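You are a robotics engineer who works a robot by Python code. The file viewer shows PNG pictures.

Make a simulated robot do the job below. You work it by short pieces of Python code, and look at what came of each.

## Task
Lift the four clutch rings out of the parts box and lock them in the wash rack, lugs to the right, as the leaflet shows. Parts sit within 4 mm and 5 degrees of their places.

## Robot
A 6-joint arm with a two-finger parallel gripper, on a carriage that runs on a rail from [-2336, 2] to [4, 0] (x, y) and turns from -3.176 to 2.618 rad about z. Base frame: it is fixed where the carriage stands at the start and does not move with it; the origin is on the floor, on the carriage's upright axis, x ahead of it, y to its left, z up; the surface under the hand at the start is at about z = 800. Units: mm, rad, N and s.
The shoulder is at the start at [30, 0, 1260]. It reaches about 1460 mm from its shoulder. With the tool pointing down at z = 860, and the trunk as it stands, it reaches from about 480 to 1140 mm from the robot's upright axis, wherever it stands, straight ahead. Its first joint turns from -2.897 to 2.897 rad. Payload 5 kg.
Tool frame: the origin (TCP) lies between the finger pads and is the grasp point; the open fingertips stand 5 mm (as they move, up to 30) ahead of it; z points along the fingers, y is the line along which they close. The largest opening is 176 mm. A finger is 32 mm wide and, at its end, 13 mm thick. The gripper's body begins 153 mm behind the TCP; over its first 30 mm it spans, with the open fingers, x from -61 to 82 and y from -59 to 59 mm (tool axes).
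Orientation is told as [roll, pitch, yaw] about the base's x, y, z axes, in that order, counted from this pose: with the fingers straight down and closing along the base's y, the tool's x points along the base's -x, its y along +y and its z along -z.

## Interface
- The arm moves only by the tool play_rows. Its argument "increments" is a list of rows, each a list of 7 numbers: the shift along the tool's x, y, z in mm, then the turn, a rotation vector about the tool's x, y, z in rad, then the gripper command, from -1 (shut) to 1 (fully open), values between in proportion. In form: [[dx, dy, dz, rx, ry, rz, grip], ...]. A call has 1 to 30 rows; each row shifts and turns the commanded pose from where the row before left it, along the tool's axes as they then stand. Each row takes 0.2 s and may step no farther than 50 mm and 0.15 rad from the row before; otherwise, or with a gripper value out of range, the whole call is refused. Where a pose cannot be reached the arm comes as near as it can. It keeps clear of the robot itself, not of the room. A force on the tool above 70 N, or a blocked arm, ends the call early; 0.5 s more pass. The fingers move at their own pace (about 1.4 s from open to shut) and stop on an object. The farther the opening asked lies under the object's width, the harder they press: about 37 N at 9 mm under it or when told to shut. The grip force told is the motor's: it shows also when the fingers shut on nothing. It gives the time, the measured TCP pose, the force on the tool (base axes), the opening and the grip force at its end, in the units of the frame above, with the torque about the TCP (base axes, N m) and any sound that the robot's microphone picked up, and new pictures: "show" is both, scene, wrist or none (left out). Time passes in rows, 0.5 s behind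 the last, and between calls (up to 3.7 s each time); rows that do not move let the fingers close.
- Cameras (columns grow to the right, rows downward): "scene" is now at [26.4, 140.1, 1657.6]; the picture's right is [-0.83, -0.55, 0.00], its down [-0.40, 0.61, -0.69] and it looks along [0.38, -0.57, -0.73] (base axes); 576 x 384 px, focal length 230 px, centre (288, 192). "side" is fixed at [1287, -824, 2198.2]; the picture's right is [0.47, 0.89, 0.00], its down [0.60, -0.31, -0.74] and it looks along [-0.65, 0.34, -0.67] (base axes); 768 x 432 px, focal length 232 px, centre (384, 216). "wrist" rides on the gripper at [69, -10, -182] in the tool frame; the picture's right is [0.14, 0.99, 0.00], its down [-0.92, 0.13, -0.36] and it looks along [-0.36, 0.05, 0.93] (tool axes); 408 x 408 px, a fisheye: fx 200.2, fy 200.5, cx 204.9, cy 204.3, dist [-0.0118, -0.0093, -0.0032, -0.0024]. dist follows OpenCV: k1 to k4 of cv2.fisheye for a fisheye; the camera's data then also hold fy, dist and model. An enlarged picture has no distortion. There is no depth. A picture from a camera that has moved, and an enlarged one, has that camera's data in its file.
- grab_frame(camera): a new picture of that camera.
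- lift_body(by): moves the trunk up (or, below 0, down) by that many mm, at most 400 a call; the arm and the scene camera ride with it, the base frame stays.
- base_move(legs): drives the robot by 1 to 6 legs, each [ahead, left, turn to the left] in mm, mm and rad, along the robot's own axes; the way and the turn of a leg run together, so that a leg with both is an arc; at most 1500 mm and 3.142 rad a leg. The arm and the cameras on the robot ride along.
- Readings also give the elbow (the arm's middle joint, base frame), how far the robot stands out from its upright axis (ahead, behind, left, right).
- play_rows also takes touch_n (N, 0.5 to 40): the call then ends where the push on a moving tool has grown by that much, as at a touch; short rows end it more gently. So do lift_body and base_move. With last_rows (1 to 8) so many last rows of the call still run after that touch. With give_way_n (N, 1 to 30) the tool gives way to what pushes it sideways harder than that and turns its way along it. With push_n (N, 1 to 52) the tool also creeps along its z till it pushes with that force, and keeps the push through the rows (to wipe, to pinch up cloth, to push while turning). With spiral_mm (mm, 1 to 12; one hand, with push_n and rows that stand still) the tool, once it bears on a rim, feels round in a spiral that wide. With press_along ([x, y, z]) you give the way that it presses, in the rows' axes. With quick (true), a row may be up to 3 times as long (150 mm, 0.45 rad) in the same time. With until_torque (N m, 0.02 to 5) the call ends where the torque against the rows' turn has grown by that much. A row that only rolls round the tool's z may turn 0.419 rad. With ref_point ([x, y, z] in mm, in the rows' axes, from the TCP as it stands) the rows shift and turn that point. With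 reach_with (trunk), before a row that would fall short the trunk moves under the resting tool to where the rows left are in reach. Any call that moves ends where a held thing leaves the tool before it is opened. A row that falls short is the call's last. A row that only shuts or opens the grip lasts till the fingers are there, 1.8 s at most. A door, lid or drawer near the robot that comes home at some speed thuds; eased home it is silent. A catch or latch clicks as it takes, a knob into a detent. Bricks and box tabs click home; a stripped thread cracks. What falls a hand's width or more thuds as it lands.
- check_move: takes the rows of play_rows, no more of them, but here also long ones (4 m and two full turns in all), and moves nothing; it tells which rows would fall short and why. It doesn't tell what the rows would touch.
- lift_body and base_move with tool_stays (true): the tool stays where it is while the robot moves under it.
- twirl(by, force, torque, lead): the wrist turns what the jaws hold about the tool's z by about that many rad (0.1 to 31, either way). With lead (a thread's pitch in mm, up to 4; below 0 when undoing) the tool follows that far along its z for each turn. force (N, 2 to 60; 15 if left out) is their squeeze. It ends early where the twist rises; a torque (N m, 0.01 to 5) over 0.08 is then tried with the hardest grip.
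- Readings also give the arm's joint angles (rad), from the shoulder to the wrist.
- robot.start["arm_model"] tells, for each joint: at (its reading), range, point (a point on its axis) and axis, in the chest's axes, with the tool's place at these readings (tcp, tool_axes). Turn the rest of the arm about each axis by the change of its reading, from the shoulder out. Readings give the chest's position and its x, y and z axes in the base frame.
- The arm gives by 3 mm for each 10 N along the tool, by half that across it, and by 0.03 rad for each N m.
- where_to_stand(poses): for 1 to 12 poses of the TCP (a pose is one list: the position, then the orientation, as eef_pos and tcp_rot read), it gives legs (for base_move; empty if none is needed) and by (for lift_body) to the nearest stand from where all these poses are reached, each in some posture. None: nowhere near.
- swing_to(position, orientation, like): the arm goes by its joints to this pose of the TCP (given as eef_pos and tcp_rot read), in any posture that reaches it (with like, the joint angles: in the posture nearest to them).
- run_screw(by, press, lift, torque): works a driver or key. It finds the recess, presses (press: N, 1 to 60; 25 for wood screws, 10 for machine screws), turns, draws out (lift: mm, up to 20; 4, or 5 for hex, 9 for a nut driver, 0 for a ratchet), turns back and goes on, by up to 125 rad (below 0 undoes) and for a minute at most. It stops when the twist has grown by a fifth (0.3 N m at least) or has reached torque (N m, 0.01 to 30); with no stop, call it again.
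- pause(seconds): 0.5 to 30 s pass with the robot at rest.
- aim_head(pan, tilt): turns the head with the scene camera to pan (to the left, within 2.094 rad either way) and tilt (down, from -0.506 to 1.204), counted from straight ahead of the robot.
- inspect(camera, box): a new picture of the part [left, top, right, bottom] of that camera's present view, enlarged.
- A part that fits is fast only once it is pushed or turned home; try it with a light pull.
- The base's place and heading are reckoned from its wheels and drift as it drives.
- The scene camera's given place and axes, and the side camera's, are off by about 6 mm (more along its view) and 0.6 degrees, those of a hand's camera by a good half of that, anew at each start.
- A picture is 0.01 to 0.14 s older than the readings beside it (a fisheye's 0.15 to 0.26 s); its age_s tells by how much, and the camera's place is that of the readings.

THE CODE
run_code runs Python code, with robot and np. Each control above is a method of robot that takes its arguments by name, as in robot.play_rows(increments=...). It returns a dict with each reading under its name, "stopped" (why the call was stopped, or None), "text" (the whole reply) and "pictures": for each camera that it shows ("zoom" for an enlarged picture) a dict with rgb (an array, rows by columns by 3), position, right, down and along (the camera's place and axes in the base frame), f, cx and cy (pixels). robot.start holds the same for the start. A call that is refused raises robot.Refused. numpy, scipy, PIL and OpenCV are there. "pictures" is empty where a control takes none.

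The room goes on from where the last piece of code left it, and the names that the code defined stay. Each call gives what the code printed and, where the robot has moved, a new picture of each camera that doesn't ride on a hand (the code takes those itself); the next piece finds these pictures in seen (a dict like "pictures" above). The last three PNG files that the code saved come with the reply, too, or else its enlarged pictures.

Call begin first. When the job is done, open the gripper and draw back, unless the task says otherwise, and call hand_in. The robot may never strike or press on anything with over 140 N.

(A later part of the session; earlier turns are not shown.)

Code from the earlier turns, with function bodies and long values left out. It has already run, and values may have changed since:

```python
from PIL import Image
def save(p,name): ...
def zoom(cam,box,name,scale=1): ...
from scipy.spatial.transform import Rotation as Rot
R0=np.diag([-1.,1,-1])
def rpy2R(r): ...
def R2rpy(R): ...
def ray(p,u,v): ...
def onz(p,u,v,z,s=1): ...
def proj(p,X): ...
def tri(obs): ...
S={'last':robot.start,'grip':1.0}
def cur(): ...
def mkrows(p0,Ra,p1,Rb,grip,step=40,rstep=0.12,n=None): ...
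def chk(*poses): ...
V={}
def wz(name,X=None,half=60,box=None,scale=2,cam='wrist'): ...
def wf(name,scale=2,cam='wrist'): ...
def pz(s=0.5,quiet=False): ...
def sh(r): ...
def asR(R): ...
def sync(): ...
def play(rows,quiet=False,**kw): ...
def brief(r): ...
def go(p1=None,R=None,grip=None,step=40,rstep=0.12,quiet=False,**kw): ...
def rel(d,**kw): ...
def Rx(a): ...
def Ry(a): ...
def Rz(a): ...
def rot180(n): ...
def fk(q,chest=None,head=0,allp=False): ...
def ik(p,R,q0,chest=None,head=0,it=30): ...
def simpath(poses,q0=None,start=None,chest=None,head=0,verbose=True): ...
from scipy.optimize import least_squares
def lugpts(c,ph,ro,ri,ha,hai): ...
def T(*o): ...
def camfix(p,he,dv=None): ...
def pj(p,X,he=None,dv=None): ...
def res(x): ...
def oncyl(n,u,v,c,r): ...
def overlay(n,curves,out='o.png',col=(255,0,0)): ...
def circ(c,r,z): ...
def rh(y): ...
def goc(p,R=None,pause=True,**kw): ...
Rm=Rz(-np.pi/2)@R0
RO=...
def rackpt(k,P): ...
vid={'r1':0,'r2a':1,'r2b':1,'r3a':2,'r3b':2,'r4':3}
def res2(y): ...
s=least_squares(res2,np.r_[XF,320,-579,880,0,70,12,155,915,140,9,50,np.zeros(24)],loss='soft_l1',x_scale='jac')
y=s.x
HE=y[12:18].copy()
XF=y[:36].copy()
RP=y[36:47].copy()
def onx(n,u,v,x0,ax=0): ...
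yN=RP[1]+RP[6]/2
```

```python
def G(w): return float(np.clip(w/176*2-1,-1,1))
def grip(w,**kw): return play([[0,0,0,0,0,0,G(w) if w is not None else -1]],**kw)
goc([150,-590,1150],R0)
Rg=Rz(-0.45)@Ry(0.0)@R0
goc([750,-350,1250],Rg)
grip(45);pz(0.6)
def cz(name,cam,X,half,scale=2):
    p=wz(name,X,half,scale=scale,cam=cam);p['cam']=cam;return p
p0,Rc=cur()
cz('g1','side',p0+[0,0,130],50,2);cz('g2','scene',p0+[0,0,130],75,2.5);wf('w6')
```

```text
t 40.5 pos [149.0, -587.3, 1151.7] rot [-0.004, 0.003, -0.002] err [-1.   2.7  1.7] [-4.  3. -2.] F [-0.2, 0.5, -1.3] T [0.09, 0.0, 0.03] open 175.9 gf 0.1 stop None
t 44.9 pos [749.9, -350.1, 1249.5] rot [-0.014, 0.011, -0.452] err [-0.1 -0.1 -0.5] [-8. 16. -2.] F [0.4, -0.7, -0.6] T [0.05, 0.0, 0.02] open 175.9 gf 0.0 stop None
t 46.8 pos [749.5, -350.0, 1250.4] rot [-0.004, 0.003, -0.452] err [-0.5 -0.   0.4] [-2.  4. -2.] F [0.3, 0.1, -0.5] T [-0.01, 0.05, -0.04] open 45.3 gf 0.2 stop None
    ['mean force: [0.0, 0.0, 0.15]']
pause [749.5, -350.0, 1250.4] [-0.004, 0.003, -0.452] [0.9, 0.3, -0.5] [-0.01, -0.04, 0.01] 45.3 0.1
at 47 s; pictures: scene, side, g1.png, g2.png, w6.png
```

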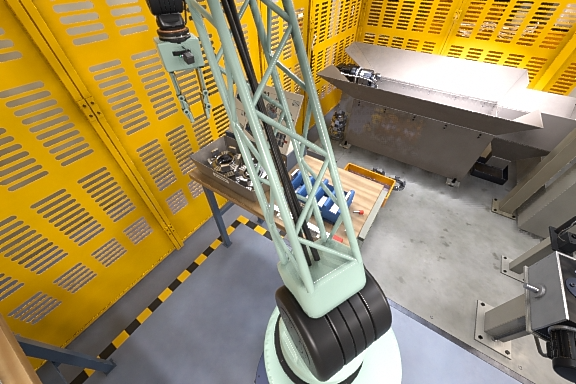

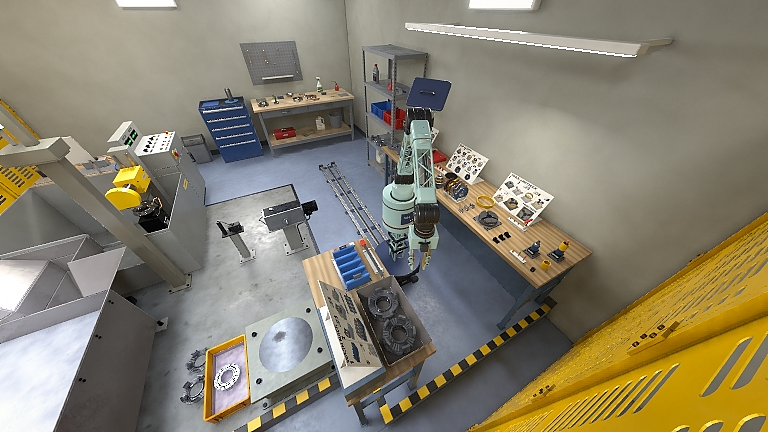

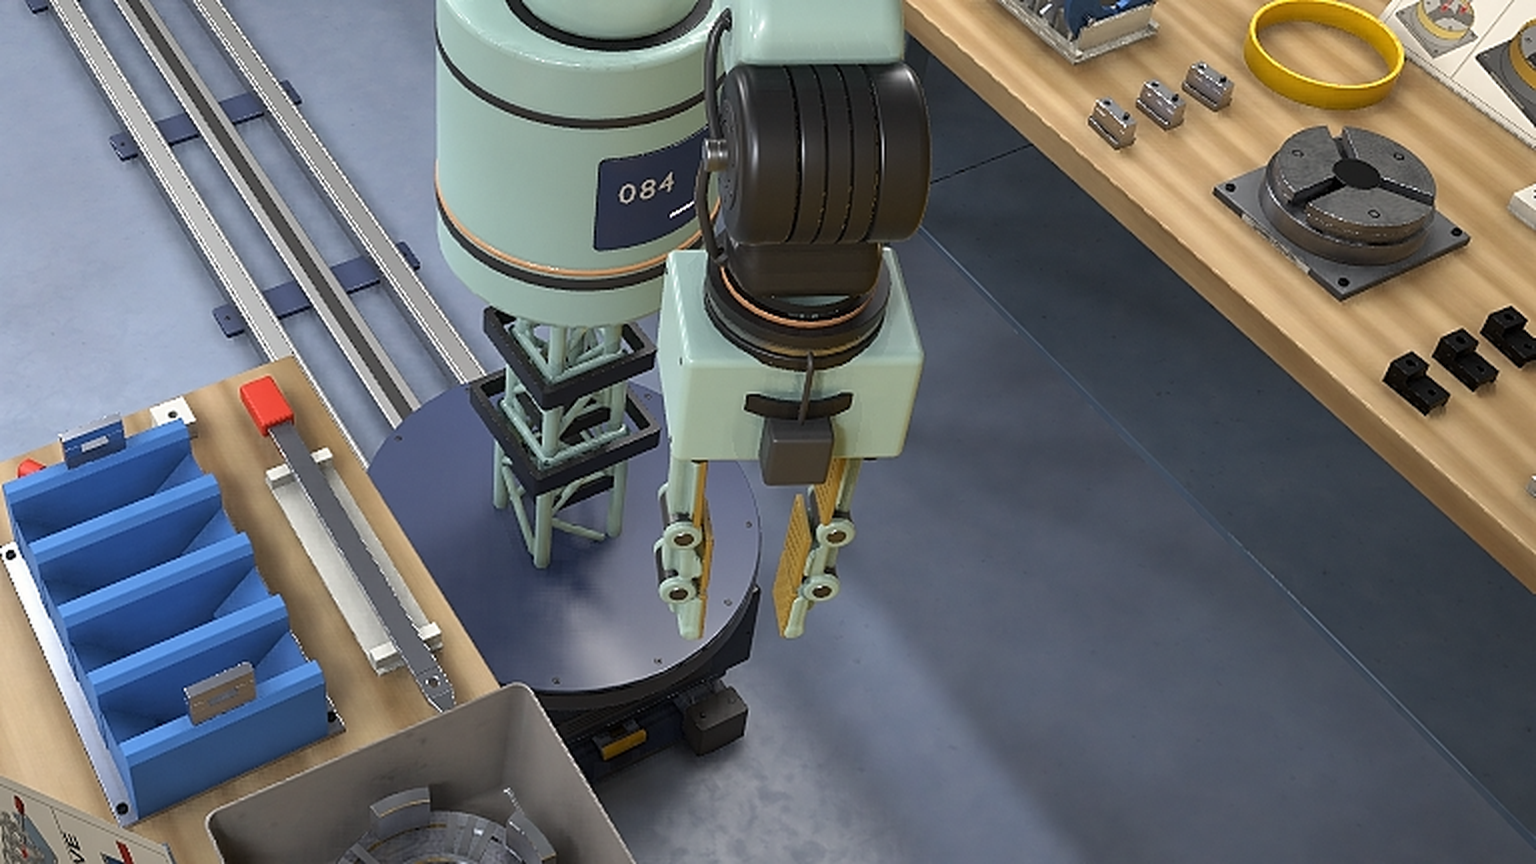

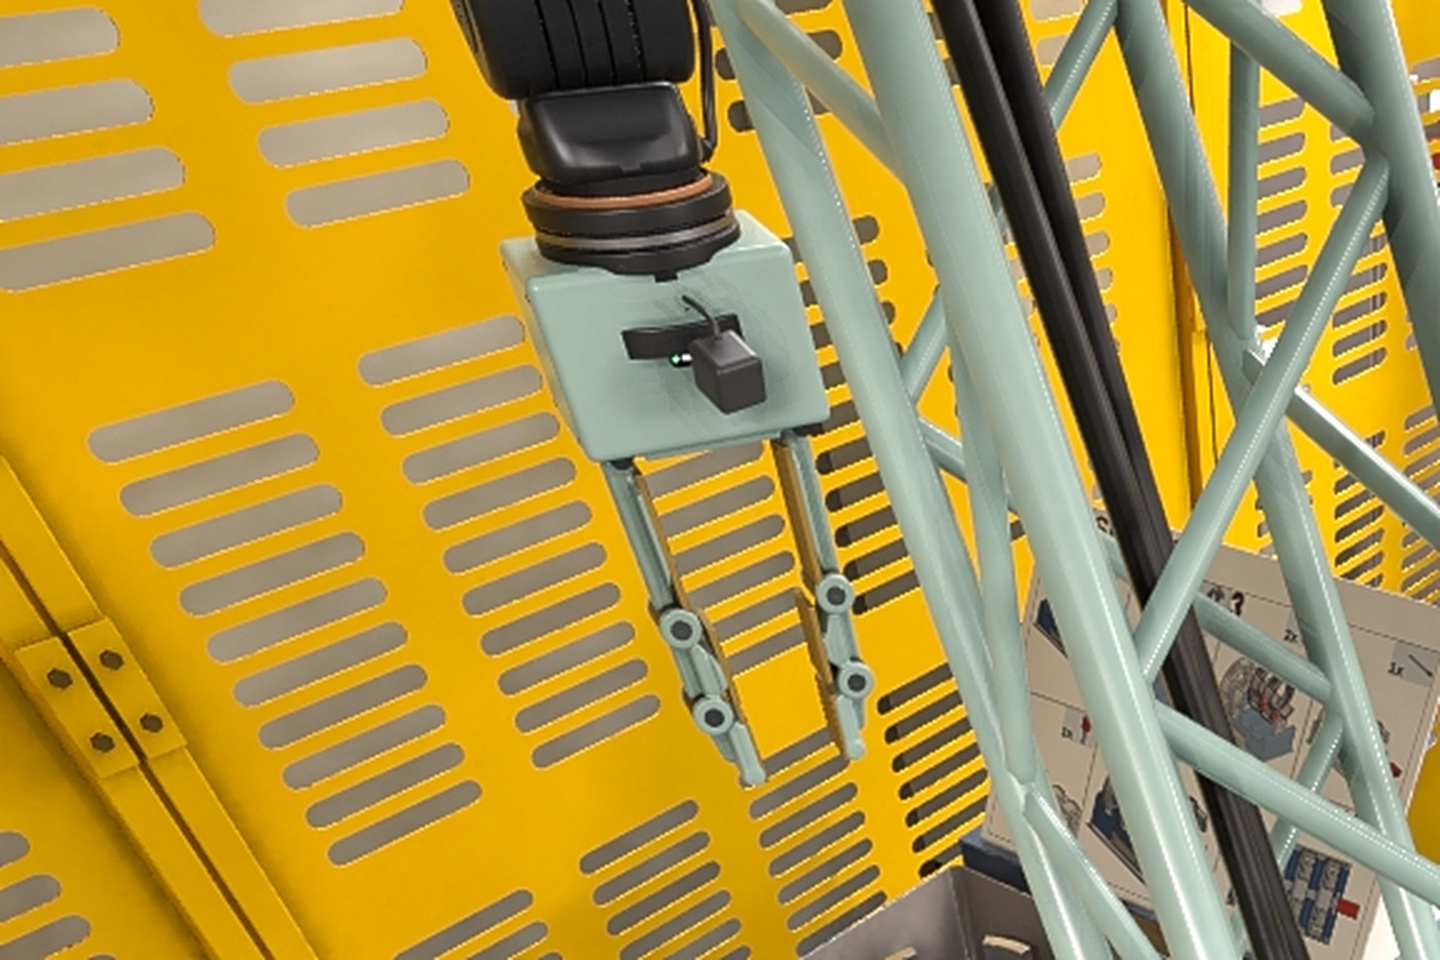

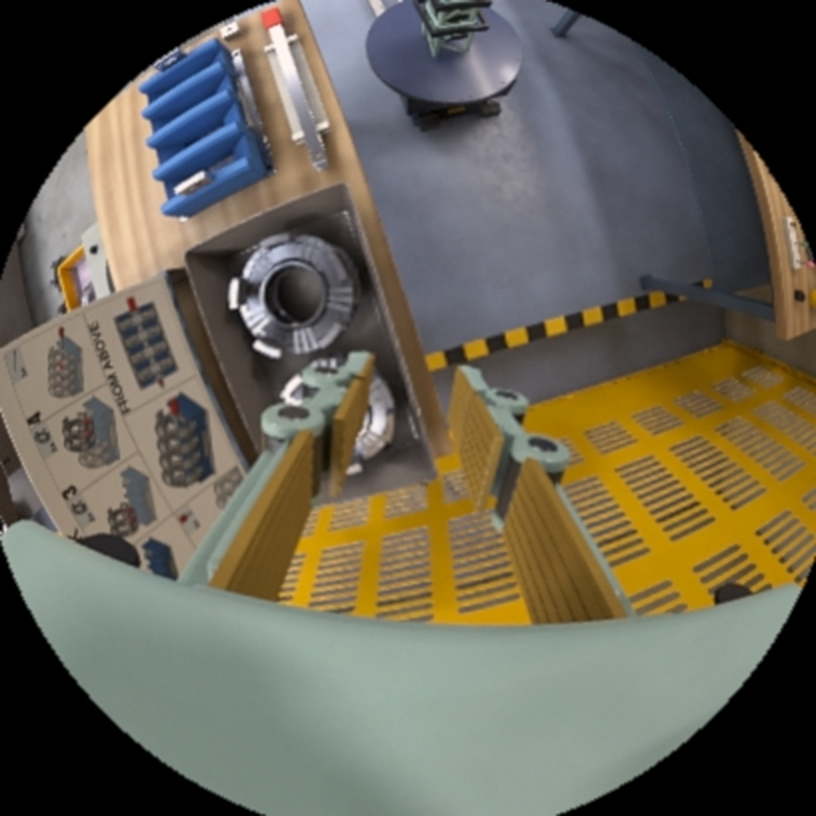

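```python
def totool(p,u,v,xpl):
    s=p['s'];d=ray(p,(u+.5)/s-.5,(v+.5)/s-.5);pt,Rt=p['tcp'];o=Rt.T@(np.array(p['position'])-pt);d=Rt.T@d
    return o+d*(xpl-o[0])/d[0]
for nm,u,v,xp in[('tipL in',765,782,16),('tipL out',746,785,16),('tipR in',846,757,16),('tipR out',864,752,16),('disc1L',714,717,18),('disc1L out',694,722,18),('disc1R',855,681,18),('disc1R out',873,677,18),('disc2L',681,629,18),('disc2L out',660,633,18),('disc2R',834,595,18),('disc2R out',853,590,18),('body',591,458,36),('body',829,418,36),('body',527,285,36),('body',790,250,36)]:
    print(nm,totool(V['g2'],u,v,xp))
print('table far edge',onz(camfix(V['w5'],HE),230,552,800,2),onz(camfix(V['w5'],HE),520,588,800,2))
goc([420,-500,1150],Rz(-1.0)@R0,grip=1)
goc([300,-755,1000],Rm)
goc([300,-755,850],Rm)
wf('w7')
```

```text
tipL in [16.   30.98 37.55]
tipL out [16.   41.63 36.33]
tipR in [ 16.   -17.69  35.49]
tipR out [ 16.   -28.65  35.36]
disc1L [18.   46.22 -7.81]
disc1L out [18.   57.16 -7.79]
disc1R [ 18.   -34.01  -8.37]
disc1R out [ 18.   -44.56  -8.11]
disc2L [ 18.    47.38 -57.93]
disc2L out [ 18.    58.14 -58.3 ]
disc2R [ 18.   -35.11 -57.62]
disc2R out [ 18.   -45.88 -57.99]
body [  36.     62.08 -151.  ]
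body [  36.    -52.09 -149.44]
body [  36.     62.57 -222.32]
body [  36.    -53.29 -221.44]
table far edge [  81.16 -868.79  800.  ] [ 551.36 -870.7   800.  ]
t 49.9 pos [419.1, -498.7, 1150.7] rot [0.008, 0.001, -1.003] err [-0.9  1.3  0.7] [ 5. -6. -3.] F [0.7, -0.5, 0.4] T [0.08, 0.07, 0.0] open 175.3 gf 0.0 stop None
t 52.5 pos [297.6, -753.5, 1001.0] rot [0.002, 0.013, -1.58] err [-2.4  1.5  1. ] [13. -2. -9.] F [-0.9, 0.0, 0.5] T [-0.05, -0.05, -0.02] open 175.3 gf 0.2 stop None
t 54.3 pos [297.5, -754.0, 849.0] rot [-0.002, 0.0, -1.576] err [-2.5  1.  -1. ] [ 0.  2. -5.] F [-1.0, 0.3, 1.2] T [-0.06, -0.03, 0.0] open 175.3 gf 0.1 stop None
at 55 s; pictures: scene, side, w7.png
```

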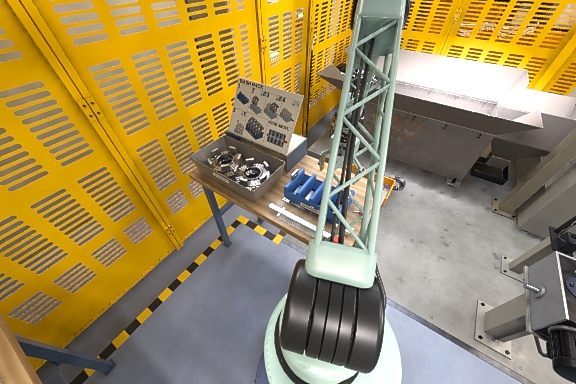

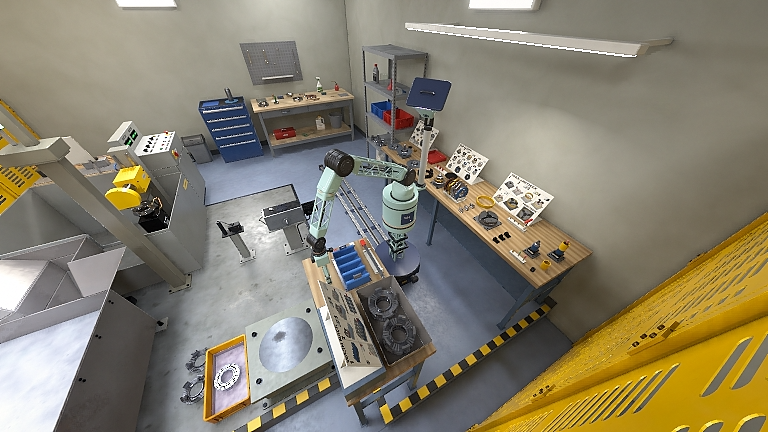

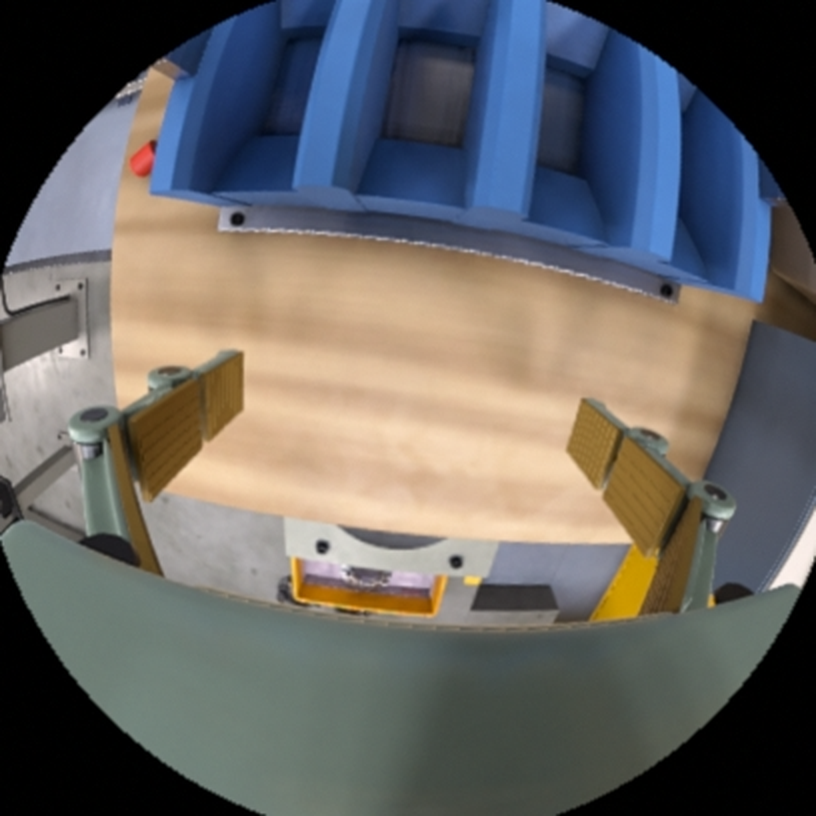

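```python
def touch(d,n=3,step=2,quiet=False,**kw):
    p0,Ra=S['cmd'];d=np.array(d,float)
    rows=mkrows(p0,Ra,p0+d,Ra,S['grip'],step=step)
    return play(rows,quiet=quiet,touch_n=n,**kw)
TP={}
for w,z0 in((176,815),(90,835),(45,838),(22,838),(8,838)):
    goc([300,-755,850],Rm,quiet=True,pause=False);grip(w,quiet=True)
    goc([300,-755,z0],Rm,quiet=True)
    r=touch([0,0,-20],3,1)
    r=pz(0.6);TP[w]=(r['eef_pos'][2],fk(r['joint angles'])[0][2],r['wrist_force'][2])
goc([300,-755,900],Rm,quiet=True)
print(TP)
```

```text
t 60.1 pos [297.0, -753.5, 804.1] rot [0.0, -0.001, -1.577] err [0. 0. 0.] [0. 0. 0.] F [0.2, 0.1, 0.2] T [0.01, 0.02, -0.02] open 176.0 gf 0.1 stop stopped in row 14: the force on the tool changed by as much as was asked; the commanded pose now lies on the row's line, as far along as the tool got
    ["stopped in row 14: the force on the tool changed by as much as was asked; the commanded pose now lies on the row's line, as far along as the tool got"]
pause [297.0, -753.5, 804.1] [0.0, -0.001, -1.577] [0.0, 0.4, 0.2] [0.0, 0.02, -0.04] 176.0 0.5
t 66.5 pos [299.4, -755.0, 827.9] rot [0.001, -0.003, -1.568] err [0. 0. 0.] [0. 0. 0.] F [0.5, 0.8, -0.3] T [0.0, 0.02, 0.01] open 90.2 gf 0.1 stop stopped in row 10: the force on the tool changed by as much as was asked; the commanded pose now lies on the row's line, as far along as the tool got
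    ["stopped in row 10: the force on the tool changed by as much as was asked; the commanded pose now lies on the row's line, as far along as the tool got"]
pause [299.5, -755.0, 827.9] [0.001, -0.003, -1.568] [0.8, 0.0, 0.7] [-0.01, -0.04, 0.03] 90.2 0.1
t 72.1 pos [300.1, -754.8, 830.1] rot [-0.006, 0.006, -1.567] err [0. 0. 0.] [0. 0. 0.] F [-0.8, -0.9, 0.2] T [0.0, 0.0, 0.01] open 44.7 gf 0.1 stop stopped in row 9: the force on the tool changed by as much as was asked; the commanded pose now lies on the row's line, as far along as the tool got
    ["stopped in row 9: the force on the tool changed by as much as was asked; the commanded pose now lies on the row's line, as far along as the tool got"]
pause [300.1, -754.8, 830.2] [-0.006, 0.006, -1.567] [-0.3, -0.4, -0.2] [0.0, 0.0, 0.03] 44.7 0.0
t 77.8 pos [300.7, -754.7, 828.7] rot [0.002, -0.005, -1.575] err [0. 0. 0.] [0. 0. 0.] F [0.5, 0.7, -0.3] T [-0.01, 0.02, 0.02] open 22.3 gf 0.0 stop stopped in row 11: the force on the tool changed by as much as was asked; the commanded pose now lies on the row's line, as far along as the tool got
    ["stopped in row 11: the force on the tool changed by as much as was asked; the commanded pose now lies on the row's line, as far along as the tool got"]
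pause [300.7, -754.7, 828.7] [0.002, -0.005, -1.575] [0.1, -0.3, 0.6] [0.06, 0.01, 0.0] 22.3 0.1
t 83.9 pos [300.9, -755.1, 828.0] rot [-0.004, 0.001, -1.568] err [0. 0. 0.] [0. 0. 0.] F [0.5, -0.1, -0.3] T [-0.01, 0.0, 0.0] open 7.5 gf 0.0 stop stopped in row 13: the force on the tool changed by as much as was asked; the commanded pose now lies on the row's line, as far along as the tool got
    ["stopped in row 13: the force on the tool changed by as much as was asked; the commanded pose now lies on the row's line, as far along as the tool got"]
pause [301.5, -756.1, 827.1] [-0.004, 0.003, -1.568] [0.2, 0.2, 1.0] [0.0, 0.01, 0.0] 7.5 0.0
{176: (804.1, np.float64(804.4439501257104), 0.2), 90: (827.9, np.float64(827.9938894937999), 0.7), 45: (830.2, np.float64(829.628249017785), -0.2), 22: (828.7, np.float64(829.5987874565055), 0.6), 8: (827.1, np.float64(827.5460643985405), 1.0)}
at 86 s; pictures: scene, side
```

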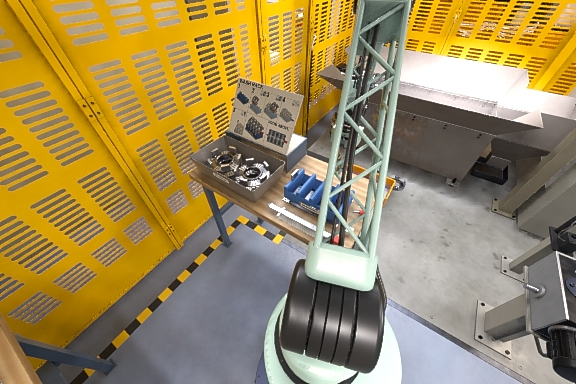

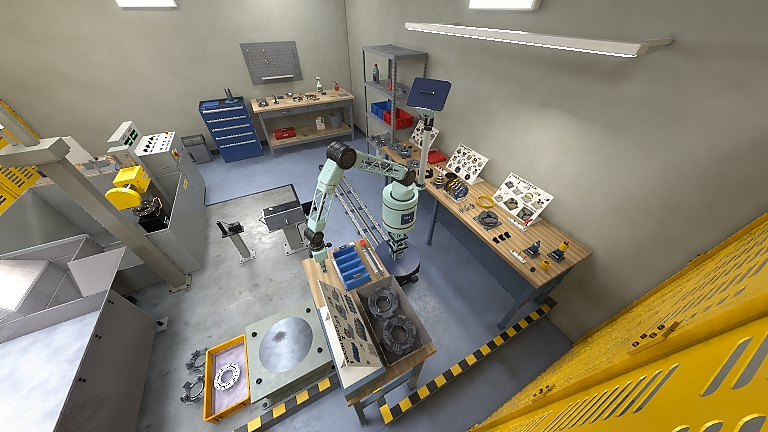

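```python
ERR=[]
def play(rows,quiet=False,**kw):
    for i in range(0,len(rows),30):
        rr=rows[i:i+30]
        r=robot.play_rows(increments=rr,**kw); S['last']=r; S['grip']=rr[-1][6]
        p,R=S['cmd'];p=p.copy();path=[(p.copy(),R.copy())]
        for w in rr: p=p+R@np.array(w[:3]); R=R@Rot.from_rotvec(w[3:6]).as_matrix();path.append((p.copy(),R.copy()))
        if r['stopped'] and "lies on the row's line" in r['stopped'] and not kw.get('last_rows'):
            import re
            k=int(re.search(r'row (\d+)',r['stopped']).group(1));a,Ra=path[k-1];b,Rb=path[k];d=b-a
            m=fk(r['joint angles'])[0]*0.5+cur()[0]*0.5
            S['cmd']=(a+d*((m-a)@d)/(d@d),Ra) if d@d>1e-6 else (a,cur()[1])
            break
        elif r['stopped'] or any(k in kw for k in('push_n','give_way_n')) or 'out of reach' in r['text']:
            sync();print('SYNCED')
            if r['stopped'] or 'out of reach' in r['text']: break
        else:
            S['cmd']=(p,R);m,Rm_=cur();ERR.append(np.r_[m-p,Rot.from_matrix(Rm_@R.T).as_rotvec()*1000])
    if not quiet or r['stopped']: brief(r)
    return r
def brief(r):
    p,R=cur();pc_,Rc=S['cmd']
    print('t',r['t'],'pos',r['eef_pos'],'err',np.round(p-pc_,1),np.round(Rot.from_matrix(R@Rc.T).as_rotvec()*1000),'F',r['wrist_force'],'T',r['ft_torque'],'open',r['opening'],'gf',r['gripper_force'],'stop',r['stopped'] and r['stopped'][:70])
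    ex=[l for l in r['text'].split('\n') if not l.startswith(('t:','eef_pos','tcp_rot','wrist_force','ft_torque','opening','gripper_force','joint angles','elbow','trunk travel','robot x','stands out','chest','head pan','joints allow','stopped in row'))]
    if ex: print('   ',ex)
def recal(n):
    e=np.mean(ERR[-n:],0);p,R=S['cmd'];S['cmd']=(p+e[:3],Rot.from_rotvec(e[3:]/1000).as_matrix()@R);print('recal',e,'sd',np.std(ERR[-n:],0));ERR.clear()
for d in([0,0,70],[20,20,0],[-20,0,0],[0,20,20],[20,-20,0],[-20,30,-20]): rel(d,step=20,quiet=True)
recal(6)
goc([319.5+9,-620,970],Rm);goc([319.5+9,-620,926],Rm,step=20)
r=touch([0,0,-20],3,1);print(fk(r['joint angles'])[0])
goc([319.5+9,-620,1050],Rm)
```

```text
recal [-0.78 -0.65 -0.62 -1.01 -6.   -4.7 ] sd [0.2  0.32 0.61 2.95 3.31 1.12]
t 92.2 pos [328.4, -620.3, 970.6] err [-0.1 -0.3  0.6] [-11.   2.   2.] F [-0.6, -0.2, 0.6] T [0.06, 0.06, 0.04] open 7.5 gf 0.0 stop None
t 93.8 pos [328.0, -620.1, 925.4] err [-0.5 -0.1 -0.6] [3. 2. 2.] F [0.1, 1.1, 0.8] T [-0.06, 0.0, 0.0] open 7.5 gf 0.0 stop None
t 97.3 pos [327.4, -619.1, 915.6] err [-1.1  0.9 -0.6] [1. 2. 2.] F [0.4, 0.6, 0.0] T [0.02, -0.01, 0.02] open 7.5 gf 0.0 stop stopped in row 12: the force on the tool changed by as much as was ask
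[ 328.18 -619.28  916.79]
t 98.6 pos [329.0, -620.3, 1048.5] err [ 0.5 -0.3 -1.5] [-5. -2.  3.] F [1.3, 0.3, -0.1] T [0.05, 0.01, 0.02] open 7.5 gf 0.0 stop None
at 99 s; pictures: scene, side
```

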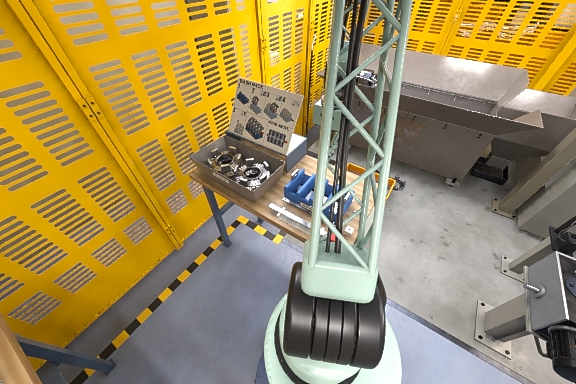

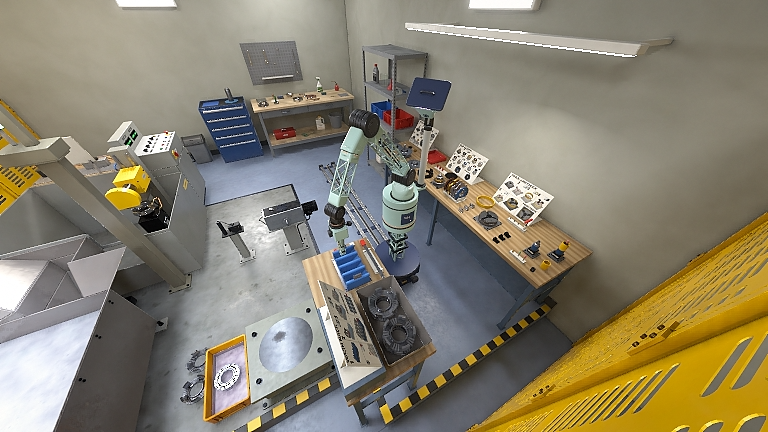

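```python
RO_,RI_=XF[0],XF[1]
Rf=Ry(-np.pi/2)@Rm
A=XF[4:7].copy();phA=XF[7]-2*2*np.pi/5
def gp(c,ph,r,z): return np.array([c[0]+r*np.cos(ph),c[1]+r*np.sin(ph),z]),Rz(ph-np.pi/2)@R0
pg,Rg=gp(A,phA,83.0,891)
print(pg,np.degrees(phA))
simpath([(pg+[0,0,150],Rg),(pg,Rg),(pg+[0,0,200],Rg),([520,-520,1120],Rm),([420,-579,1130],Rf),([410,-579,990],Rf),([200,-579,990],Rf),([130,-579,990],Rf)])
goc([450,-520,1050],Rm,grip=G(28),quiet=True)
goc(pg+[0,0,150],Rg);goc(pg+[0,0,45],Rg,step=25)
def fingers(w,ext=29.5):
    p,R=cur();out=[]
    for s in(1,-1): out.append([p+R@np.array(v) for v in([16,s*w/2,ext],[-16,s*w/2,ext],[-16,s*(w/2+13),ext],[16,s*(w/2+13),ext],[16,s*w/2,ext])])
    return out
def lugcurves(c,ph):
    L=lugpts(c,ph,*XF[:4]);return [L[k][[0,1,3,2,0]] for k in range(5)]
wz('h1',pg,45,scale=3);overlay('h1',lugcurves(A,phA)+fingers(28),'h1o.png');wf('w8')
```

```text
[ 745.92 -466.67  891.  ] 28.42940404431535
  -> [ 745.92 -466.67 1041.  ] q [ 0.58  0.8   1.58 -0.    0.76  0.5 ] margin 0.57 min|q5| 0.53 maxjump 0.03 err 0.0000
  -> [ 745.92 -466.67  891.  ] q [0.58 0.97 1.6  0.   0.58 0.5 ] margin 0.96 min|q5| 0.58 maxjump 0.03 err 0.0000
  -> [ 745.92 -466.67 1091.  ] q [ 0.58  0.75  1.56 -0.    0.83  0.5 ] margin 0.96 min|q5| 0.60 maxjump 0.03 err 0.0000
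  -> [ 520. -520. 1120.] q [ 0.82  0.56  1.9  -0.    0.68  0.76] margin 0.67 min|q5| 0.68 maxjump 0.04 err 0.0000
  -> [ 420. -579. 1130.] q [ 1.47  0.95  2.23  1.67  1.57 -1.61] margin 0.29 min|q5| 0.46 maxjump 0.16 err 0.0000
  -> [ 410. -579.  990.] q [ 1.49  1.19  2.13  1.65  1.59 -1.75] margin 0.35 min|q5| 1.58 maxjump 0.03 err 0.0000
  -> [ 200. -579.  990.] q [ 1.85  1.19  2.09  1.3   1.53 -1.7 ] margin 0.43 min|q5| 1.53 maxjump 0.04 err 0.0000
  -> [ 130. -579.  990.] q [ 1.95  1.19  2.04  1.19  1.54 -1.65] margin 0.47 min|q5| 1.53 maxjump 0.04 err 0.0000
t 103.0 pos [745.6, -466.5, 1038.4] err [-0.3  0.2 -2.6] [ 2. 11.  3.] F [-0.1, -0.8, 0.0] T [0.0, -0.02, -0.01] open 27.7 gf 0.1 stop None
t 105.0 pos [744.2, -465.2, 936.6] err [-1.7  1.5  0.6] [ 4. -0. -0.] F [-0.5, -0.1, -0.2] T [-0.04, -0.09, -0.01] open 27.7 gf 0.1 stop None
at 106 s; pictures: scene, side, h1.png, h1o.png, w8.png
```

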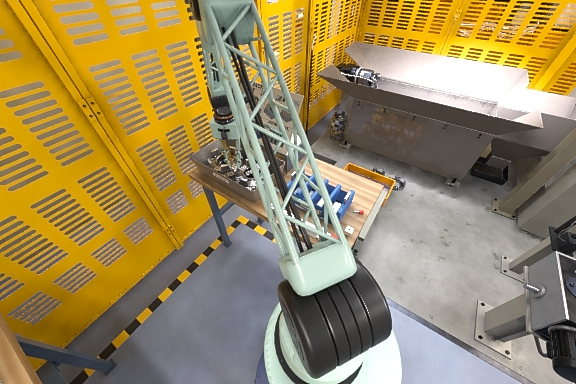

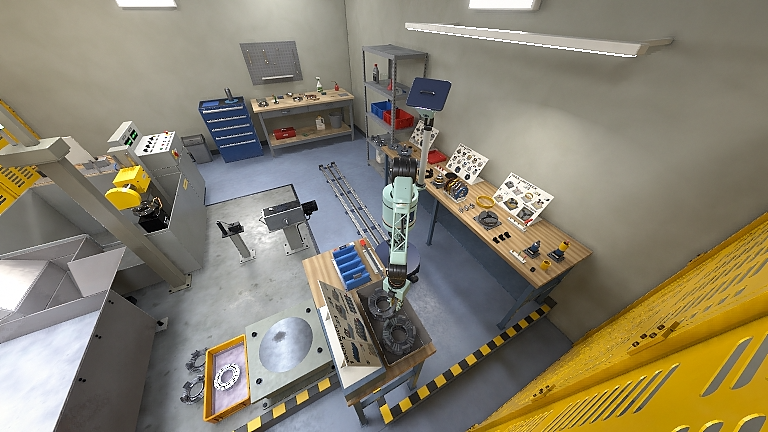

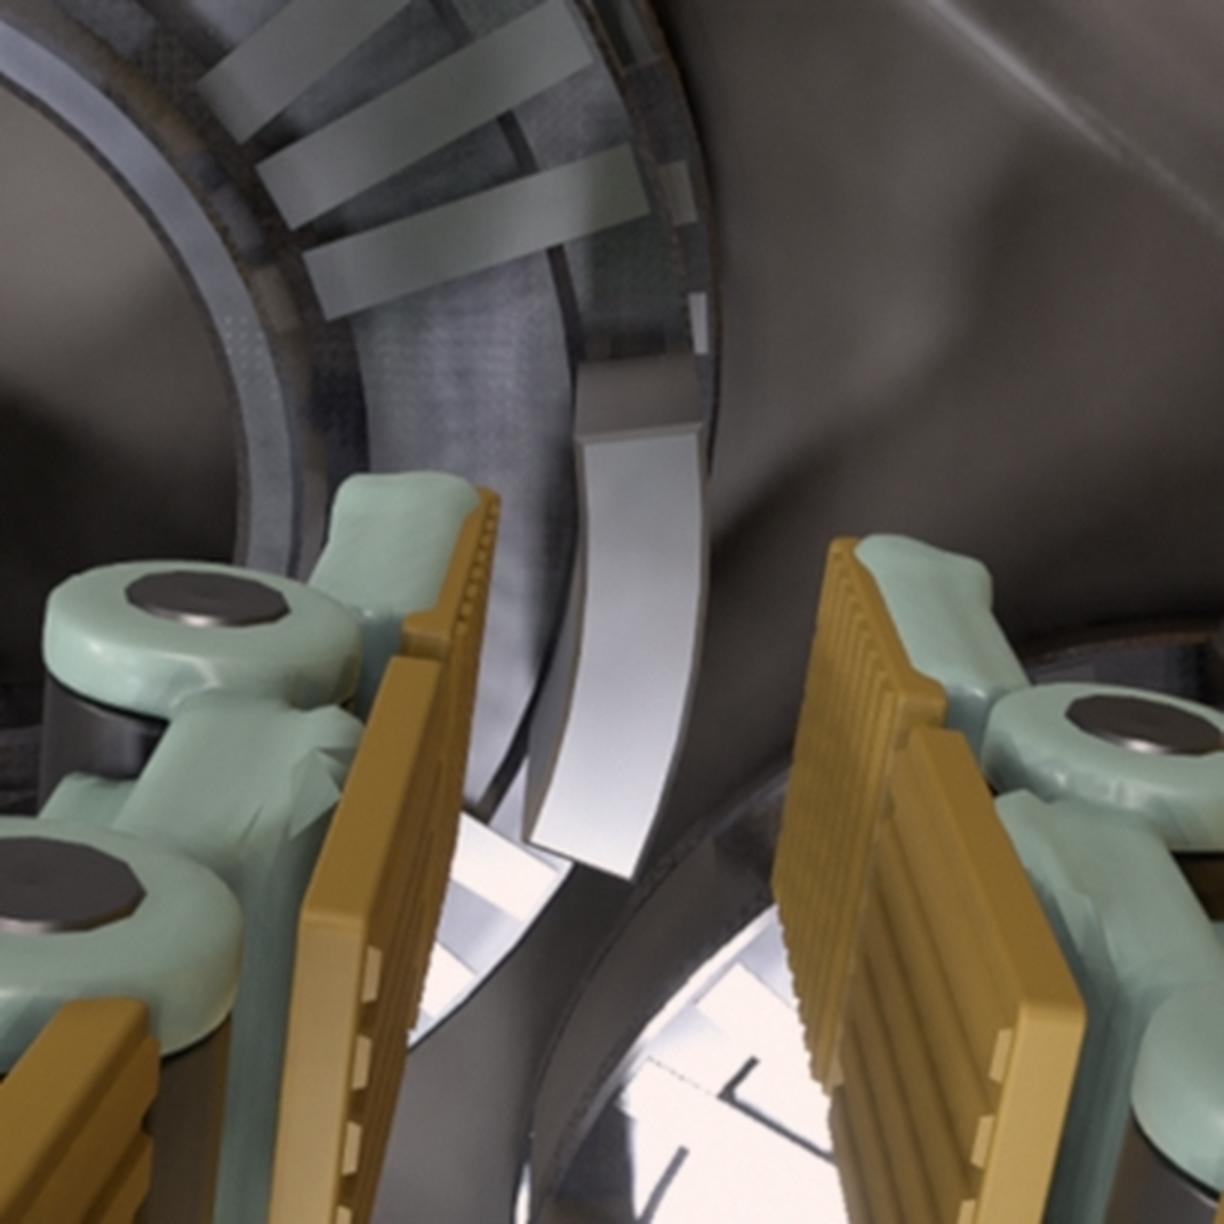

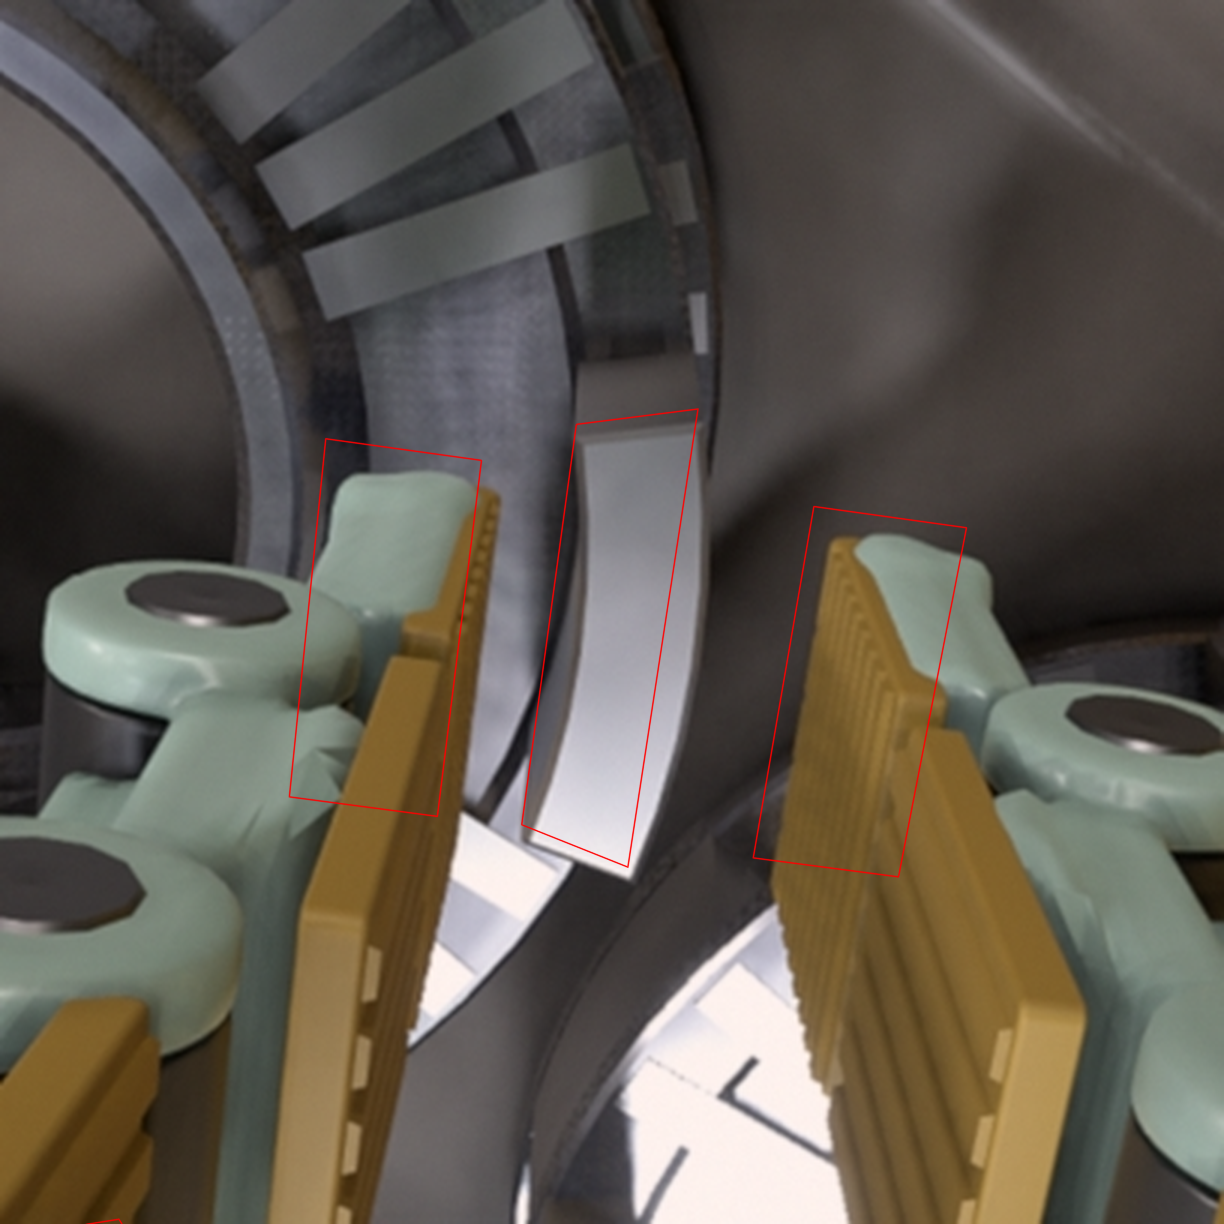

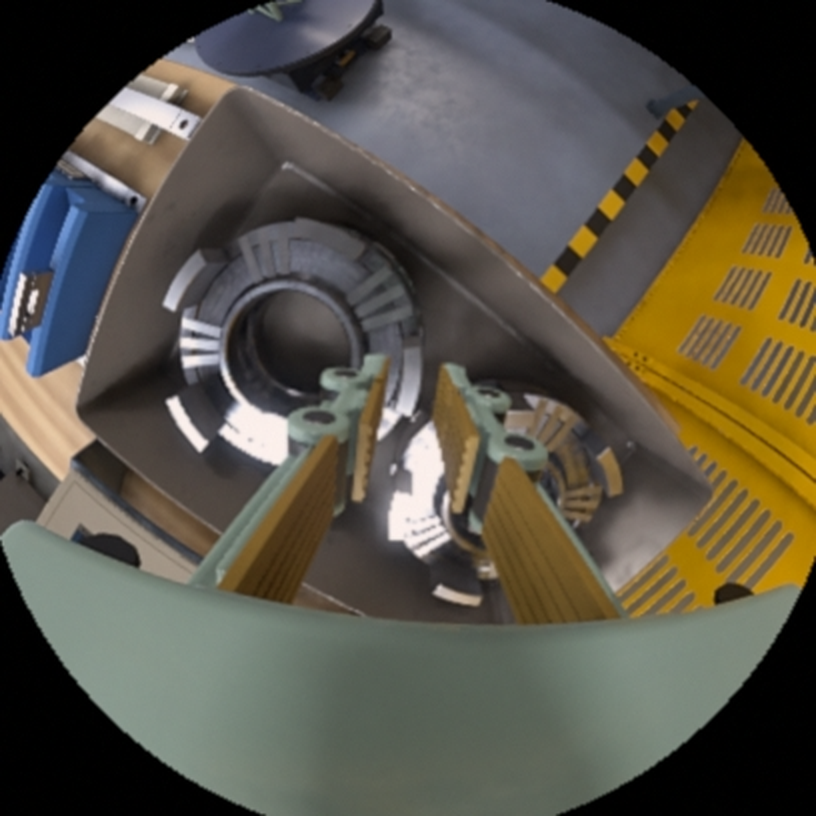

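```python
FO=[('h1',(16,-13.85,29.5),(499,490)),('h1',(16,13.85,29.5),(833,538)),('h1',(-16,13.85,29.5),(772,890)),
('a2',(16,-88,5),(255,690)),('a2',(-16,-88,5),(262,995)),('b2',(16,88,5),(897,796)),('b2',(-16,88,5),(810,1062)),
('r2a',(16,88,5),(1087,452)),('r2a',(-16,88,5),(1004,695)),('r2b',(16,-88,5),(340,348)),('r2b',(-16,-88,5),(343,618))]
def fres(he):
    return np.array([pj(V[n],V[n]['tcp'][0]+V[n]['tcp'][1]@np.array(X,float),he,np.zeros(6))[0]-uv for n,X,uv in FO])
print(fres(HE).T,'\n',fres(np.zeros(6)).T)
yy=np.r_[XF,RP,np.array([V[n]['dv'] for n in('r1','r2a','r3a','r4')]).ravel(),np.zeros(6)]
def res3(y):
    L=lugpts(y[4:7],y[7],*y[:4])[2];dv=y[-6:]
    h=(pj(V['h1'],L,y[12:18],dv)-np.array([(702,424),(634,880),(577,436),(524,840)])).ravel()/2
    return np.r_[res2(y[:-6]),fres(y[12:18]).ravel()/3,h,dv/[.7,.7,.7,.003,.003,.003],(y[38]-888.5)/0.5]
s=least_squares(res3,yy,loss='soft_l1',x_scale='jac');y=s.x
print(y[:4],y[4:8],y[8:12],'HE',y[12:15],y[15:18]*1000,'\nrack',y[36:47],y[39]*1000,'\n',y[18:36].reshape(-1,6)*[1,1,1,1000,1000,1000],'\n',y[47:].reshape(-1,6)*[1,1,1,1000,1000,1000],np.std(s.fun))
print(fres(y[12:18]).T)
```

```text
[[-16.15 -21.43 -20.89   8.27   5.96 -30.12 -27.99 -13.82 -10.98   4.62   6.37]
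 [-29.83 -32.19 -32.88  10.93  -2.75   0.11  -1.15 -13.6   -7.52  -8.89 -14.92]] 
 [[-26.71 -29.09 -28.18  -7.12  -7.88 -29.44 -27.93 -13.07 -10.83  -9.38  -6.21]
 [-39.05 -41.34 -38.9    4.35  -6.7   -5.82  -4.55 -19.26 -10.76 -14.93 -18.53]]
[88.44 77.68  0.25  0.25] [ 673.03 -507.12  891.78    3.01] [ 867.97 -510.23  892.05    3.66] HE [ 0.27 -2.54  2.41] [-1.63  2.35 -1.63] 
rack [ 318.09 -580.11  888.17    0.     68.38   12.04  158.41  923.37  136.76    9.48   51.24] 0.4799798827511435 
 [[ 0.33  0.49 -0.45  0.47 -2.02 -0.92]
 [ 0.14 -1.05  0.48 -2.34 -0.63 14.69]
 [-0.39  0.42  0.02  1.29  0.49 -0.63]] 
 [[-0.82 -0.01 -0.26  0.06  9.1  -1.01]
 [ 0.25 -0.75  0.79 -2.61  0.51 -0.45]
 [-0.05  0.15  0.25  0.67 -0.49  1.48]
 [ 0.4   0.45  0.02  1.51 -2.5   2.  ]
 [-0.09 -0.19 -0.04 -0.71  0.29 -0.81]] 1.1047632924315367
[[ -3.71  -3.29  -4.77   3.66   1.55  -2.72  -3.59  12.25  12.2    0.44   2.38]
 [-19.44 -21.04 -16.36  18.92  10.43  12.15  14.99  -2.57   7.43  -1.96  -3.23]]
at 106 s; pictures: none, as the robot has not moved
```

```python
for n,p in V.items():
    if p.get('cam','wrist')!='wrist':continue
    pt,Rt=p['tcp'];print(n,Rt.T@(p['position']-pt),np.round(Rt.T@p['along'],4).tolist() if 'model' in p else '',p['f'],p['cx'],p['cy'])
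r=S['last'];print(fk(r['joint angles'])[0],r['eef_pos'])
r=robot.grab_frame(camera='wrist');print(r['text'])
```

```text
w1 [  66.48   -9.25 -183.66] [-0.3612, 0.0519, 0.9311] 200.2 204.9 204.3
r1 [  66.48   -9.25 -183.66]  496.6 206.8 418.5
r1b [  66.48   -9.25 -183.66]  278.9 178.1 363.1
w2 [  67.25  -10.3  -182.87] [-0.3572, 0.0482, 0.9328] 200.2 204.9 204.3
a1 [  67.25  -10.3  -182.87]  560.1 195.9 448.0
b1 [  67.25  -10.3  -182.87]  761.0 250.2 120.7
a2 [  69.43   -8.9  -183.36]  633.5 366.6 327.6
b2 [  69.43   -8.9  -183.36]  629.0 9.5 282.2
w3 [  69.43   -8.9  -183.36] [-0.3578, 0.0498, 0.9325] 200.2 204.9 204.3
l1 [  68.12   -8.07 -181.96]  808.5 159.1 178.6
l2 [  68.12   -8.07 -181.96]  821.6 510.8 224.7
l3 [  68.12   -8.07 -181.96]  207.1 218.0 62.2
a3 [  67.47   -9.44 -183.39]  386.5 177.6 505.0
b3 [  67.47   -9.44 -183.39]  785.6 -91.3 368.9
w4 [  67.47   -9.44 -183.39] [-0.3583, 0.048, 0.9323] 200.2 204.9 204.3
r2a [  67.26   -9.41 -181.51]  583.1 93.0 165.9
r2b [  67.26   -9.41 -181.51]  565.3 364.5 201.3
w5 [  67.26   -9.41 -181.51] [-0.3578, 0.0497, 0.9324] 200.2 204.9 204.3
bar1a [  67.26   -9.41 -181.51]  522.6 437.1 498.2
bar1b [  67.26   -9.41 -181.51]  669.8 -55.4 482.8
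r3a [  67.86  -10.03 -182.57]  355.9 48.0 478.6
r3b [  67.86  -10.03 -182.57]  325.6 326.7 495.1
r4 [  67.54   -8.95 -183.59]  583.7 217.7 91.9
p1 [  67.54   -8.95 -183.59]  1232.4 270.3 545.8
w6 [  68.34  -11.3  -182.75] [-0.3604, 0.0484, 0.9315] 200.2 204.9 204.3
w7 [  67.97   -8.22 -183.67] [-0.359, 0.051, 0.932] 200.2 204.9 204.3
h1 [  66.1    -8.44 -180.65]  863.6 208.2 274.7
w8 [  66.1    -8.44 -180.65] [-0.3597, 0.0518, 0.9316] 200.2 204.9 204.3
[ 745.21 -465.44  936.4 ] [744.3, -465.1, 936.5]
taken
at 106 s; pictures: none, as the robot has not moved
```

```python
CO=np.mean([V[n]['tcp'][1].T@(V[n]['position']-V[n]['tcp'][0]) for n in('w1','w2','w3','l1','w4','w5','r3a','r4','w6','w7','w8')],0);print(CO)
def tl(n,X): p=V[n];Rt=p['tcp'][1];return p['position']+(np.array(X,float)-CO)@Rt.T
def fres(he): return np.array([pj(V[n],tl(n,X),he,np.zeros(6))[0]-uv for n,X,uv in FO])
s=least_squares(res3,yy,loss='soft_l1',x_scale='jac');y=s.x
print(y[:4],y[4:8],y[8:12],'HE',y[12:15],y[15:18]*1000,'\nrack',y[36:47],y[39]*1000,'\n',y[18:36].reshape(-1,6)*[1,1,1,1000,1000,1000],'\n',y[47:].reshape(-1,6)*[1,1,1,1000,1000,1000],np.std(s.fun))
print(fres(y[12:18]).T)
```

```text
[  67.62   -9.3  -182.73]
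[88.64 77.86  0.25  0.25] [ 673.11 -506.71  891.3     3.01] [ 868.5  -509.82  891.61    3.66] HE [ 0.64 -2.08  2.05] [-1.63  2.67 -1.69] 
rack [ 318.32 -579.67  888.13    0.     68.46   12.06  158.58  923.37  136.93    9.49   51.3 ] 0.5203477467541028 
 [[ 0.64  0.45 -0.45  0.42 -2.79 -1.01]
 [ 0.02 -0.91  0.52 -2.39 -0.41 14.56]
 [-0.42  0.37  0.07  1.03  0.44 -0.73]] 
 [[-0.7  -0.02 -0.18  0.05  7.39 -0.99]
 [ 0.13 -0.6   0.86 -2.63  0.84 -0.57]
 [-0.13  0.11  0.26  0.41 -0.12  1.57]
 [ 0.69  0.43 -0.03  1.47 -3.    1.97]
 [-0.13 -0.15 -0.11 -0.52  0.48 -0.8 ]] 0.8302245923867777
[[-0.46 -4.68 -5.28  1.66 -0.37  1.92  0.5  -0.85  0.52  1.19  2.99]
 [-2.62 -4.96 -5.72  5.85 -0.73  0.78  5.26 -1.22  6.67  1.22 -2.49]]
at 106 s; pictures: none, as the robot has not moved
```

```python
HE=y[12:18].copy();XF=y[:36].copy();RP=y[36:47].copy()
for n in ('a1','a2','a3','b1','b2','b3'): V[n]['dv']=y[18+6*(int(n[1])-1):24+6*(int(n[1])-1)]
for n in vid: V[n]['dv']=y[47:].reshape(-1,6)[vid[n]]
def true():
    p=robot.grab_frame(camera='wrist')['pictures']['wrist'];R=cur()[1];return p['position']-R@CO,R
RO_,RI_=XF[0],XF[1];RG=(RO_+np.sqrt(RI_**2-256))/2
A=XF[4:7].copy();phA=XF[7]-2*2*np.pi/5
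pg,Rg=gp(A,phA,RG,891);print(pg,RG)
goc(pg+[0,0,30],Rg,step=10);print(true()[0]-S['cmd'][0])
r=touch([0,0,-38],3,2);print(true()[0],S['cmd'][0])
```

```text
[ 745.54 -467.37  891.  ] 82.42105180109658
t 106.3 pos [744.6, -466.2, 918.9] err [-0.9  1.2 -2.1] [ 4. -0. -2.] F [-0.2, 0.2, -0.6] T [0.02, 0.03, -0.02] open 27.7 gf 0.1 stop None
[-1.35  0.45 -1.07]
t 111.1 pos [744.0, -465.9, 887.1] err [-1.5  1.5 -0.2] [ 2. -1. -2.] F [0.7, -0.1, 0.7] T [-0.04, 0.01, -0.01] open 27.7 gf 0.0 stop stopped in row 19: the force on the tool changed by as much as was ask
[ 745.09 -465.52  887.83] [ 745.54 -467.37  887.31]
at 111 s; pictures: scene, side
```

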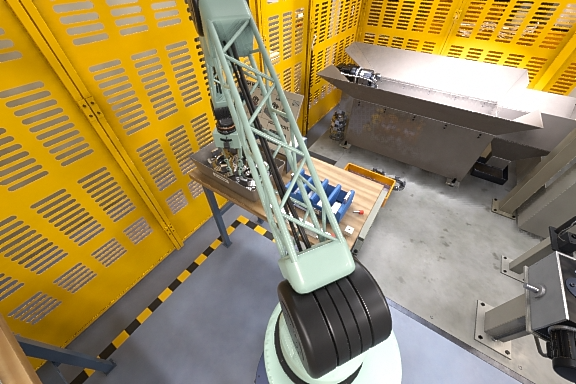

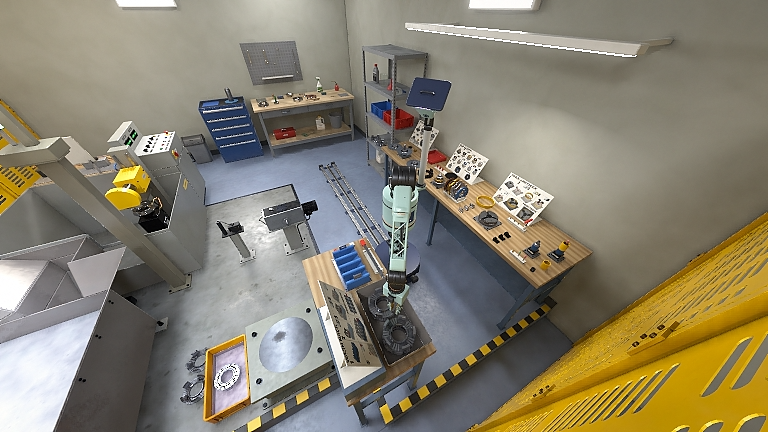

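```python
p,R=S['cmd'];S['cmd']=(p+[-0.9,1.2,0],R)
go([pg[0],pg[1],888.7],step=5);pz(0.5);print(true()[0])
def fm(s=1.0):
    r=pz(s,True);print('  mean F',r['wrist_force'],'T',r['ft_torque'],'open',r['opening'],'gf',r['gripper_force'],'pos',true()[0],'rot',r['tcp_rot']);return r
grip(16);grip(None);fm()
wz('k0',A,62,scale=2)
for i in range(4):
    rel([0,0,4],step=2,quiet=True);fm()
wz('k1',A+[0,0,16],62,scale=2)
```

```text
t 111.7 pos [745.4, -468.3, 887.9] err [-0.1 -0.9 -0.8] [ 2. -1. -2.] F [-0.6, -0.3, -1.2] T [0.03, 0.0, 0.01] open 27.7 gf 0.0 stop None
pause [745.5, -468.4, 888.1] [0.002, 0.001, -1.075] [-0.4, -0.7, -0.3] [0.0, 0.01, 0.03] 27.7 0.0
[ 746.29 -467.42  887.73]
t 112.8 pos [745.4, -468.3, 888.1] err [-0.1 -0.9 -0.6] [ 2. -1. -2.] F [1.5, -0.6, -0.2] T [-0.01, 0.0, -0.03] open 15.8 gf 0.1 stop None
    ['mean force: [-0.05, 0.07, 0.08]']
t 113.4 pos [745.2, -468.4, 888.0] err [-0.3 -1.  -0.7] [ 3. -2. -1.] F [-1.4, 0.8, 1.9] T [0.2, 0.08, 0.18] open 14.0 gf 36.6 stop None
    ['mean force: [-0.64, 0.04, -0.01]']
  mean F [-1.0, 0.5, 0.4] T [0.13, 0.07, 0.19] open 13.8 gf 36.5 pos [ 746.21 -467.23  887.67] rot [0.003, 0.002, -1.074]
  mean F [-0.6, -1.6, -10.2] T [0.04, -0.1, 0.03] open 13.8 gf 37.0 pos [ 746.44 -468.47  888.49] rot [0.005, 0.002, -1.072]
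  mean F [-2.5, -1.0, -11.1] T [0.05, -0.03, -0.03] open 13.8 gf 36.5 pos [ 746.65 -466.52  893.76] rot [0.002, 0.002, -1.074]
  mean F [0.6, 1.0, -11.9] T [0.2, -0.39, 0.06] open 13.8 gf 37.0 pos [ 747.35 -466.34  899.41] rot [0.016, 0.002, -1.075]
  mean F [-1.0, -0.2, -16.3] T [0.42, -0.75, 0.03] open 13.9 gf 36.7 pos [ 746.62 -466.9   902.86] rot [0.027, 0.002, -1.073]
at 121 s; pictures: scene, side, k0.png, k1.png
```

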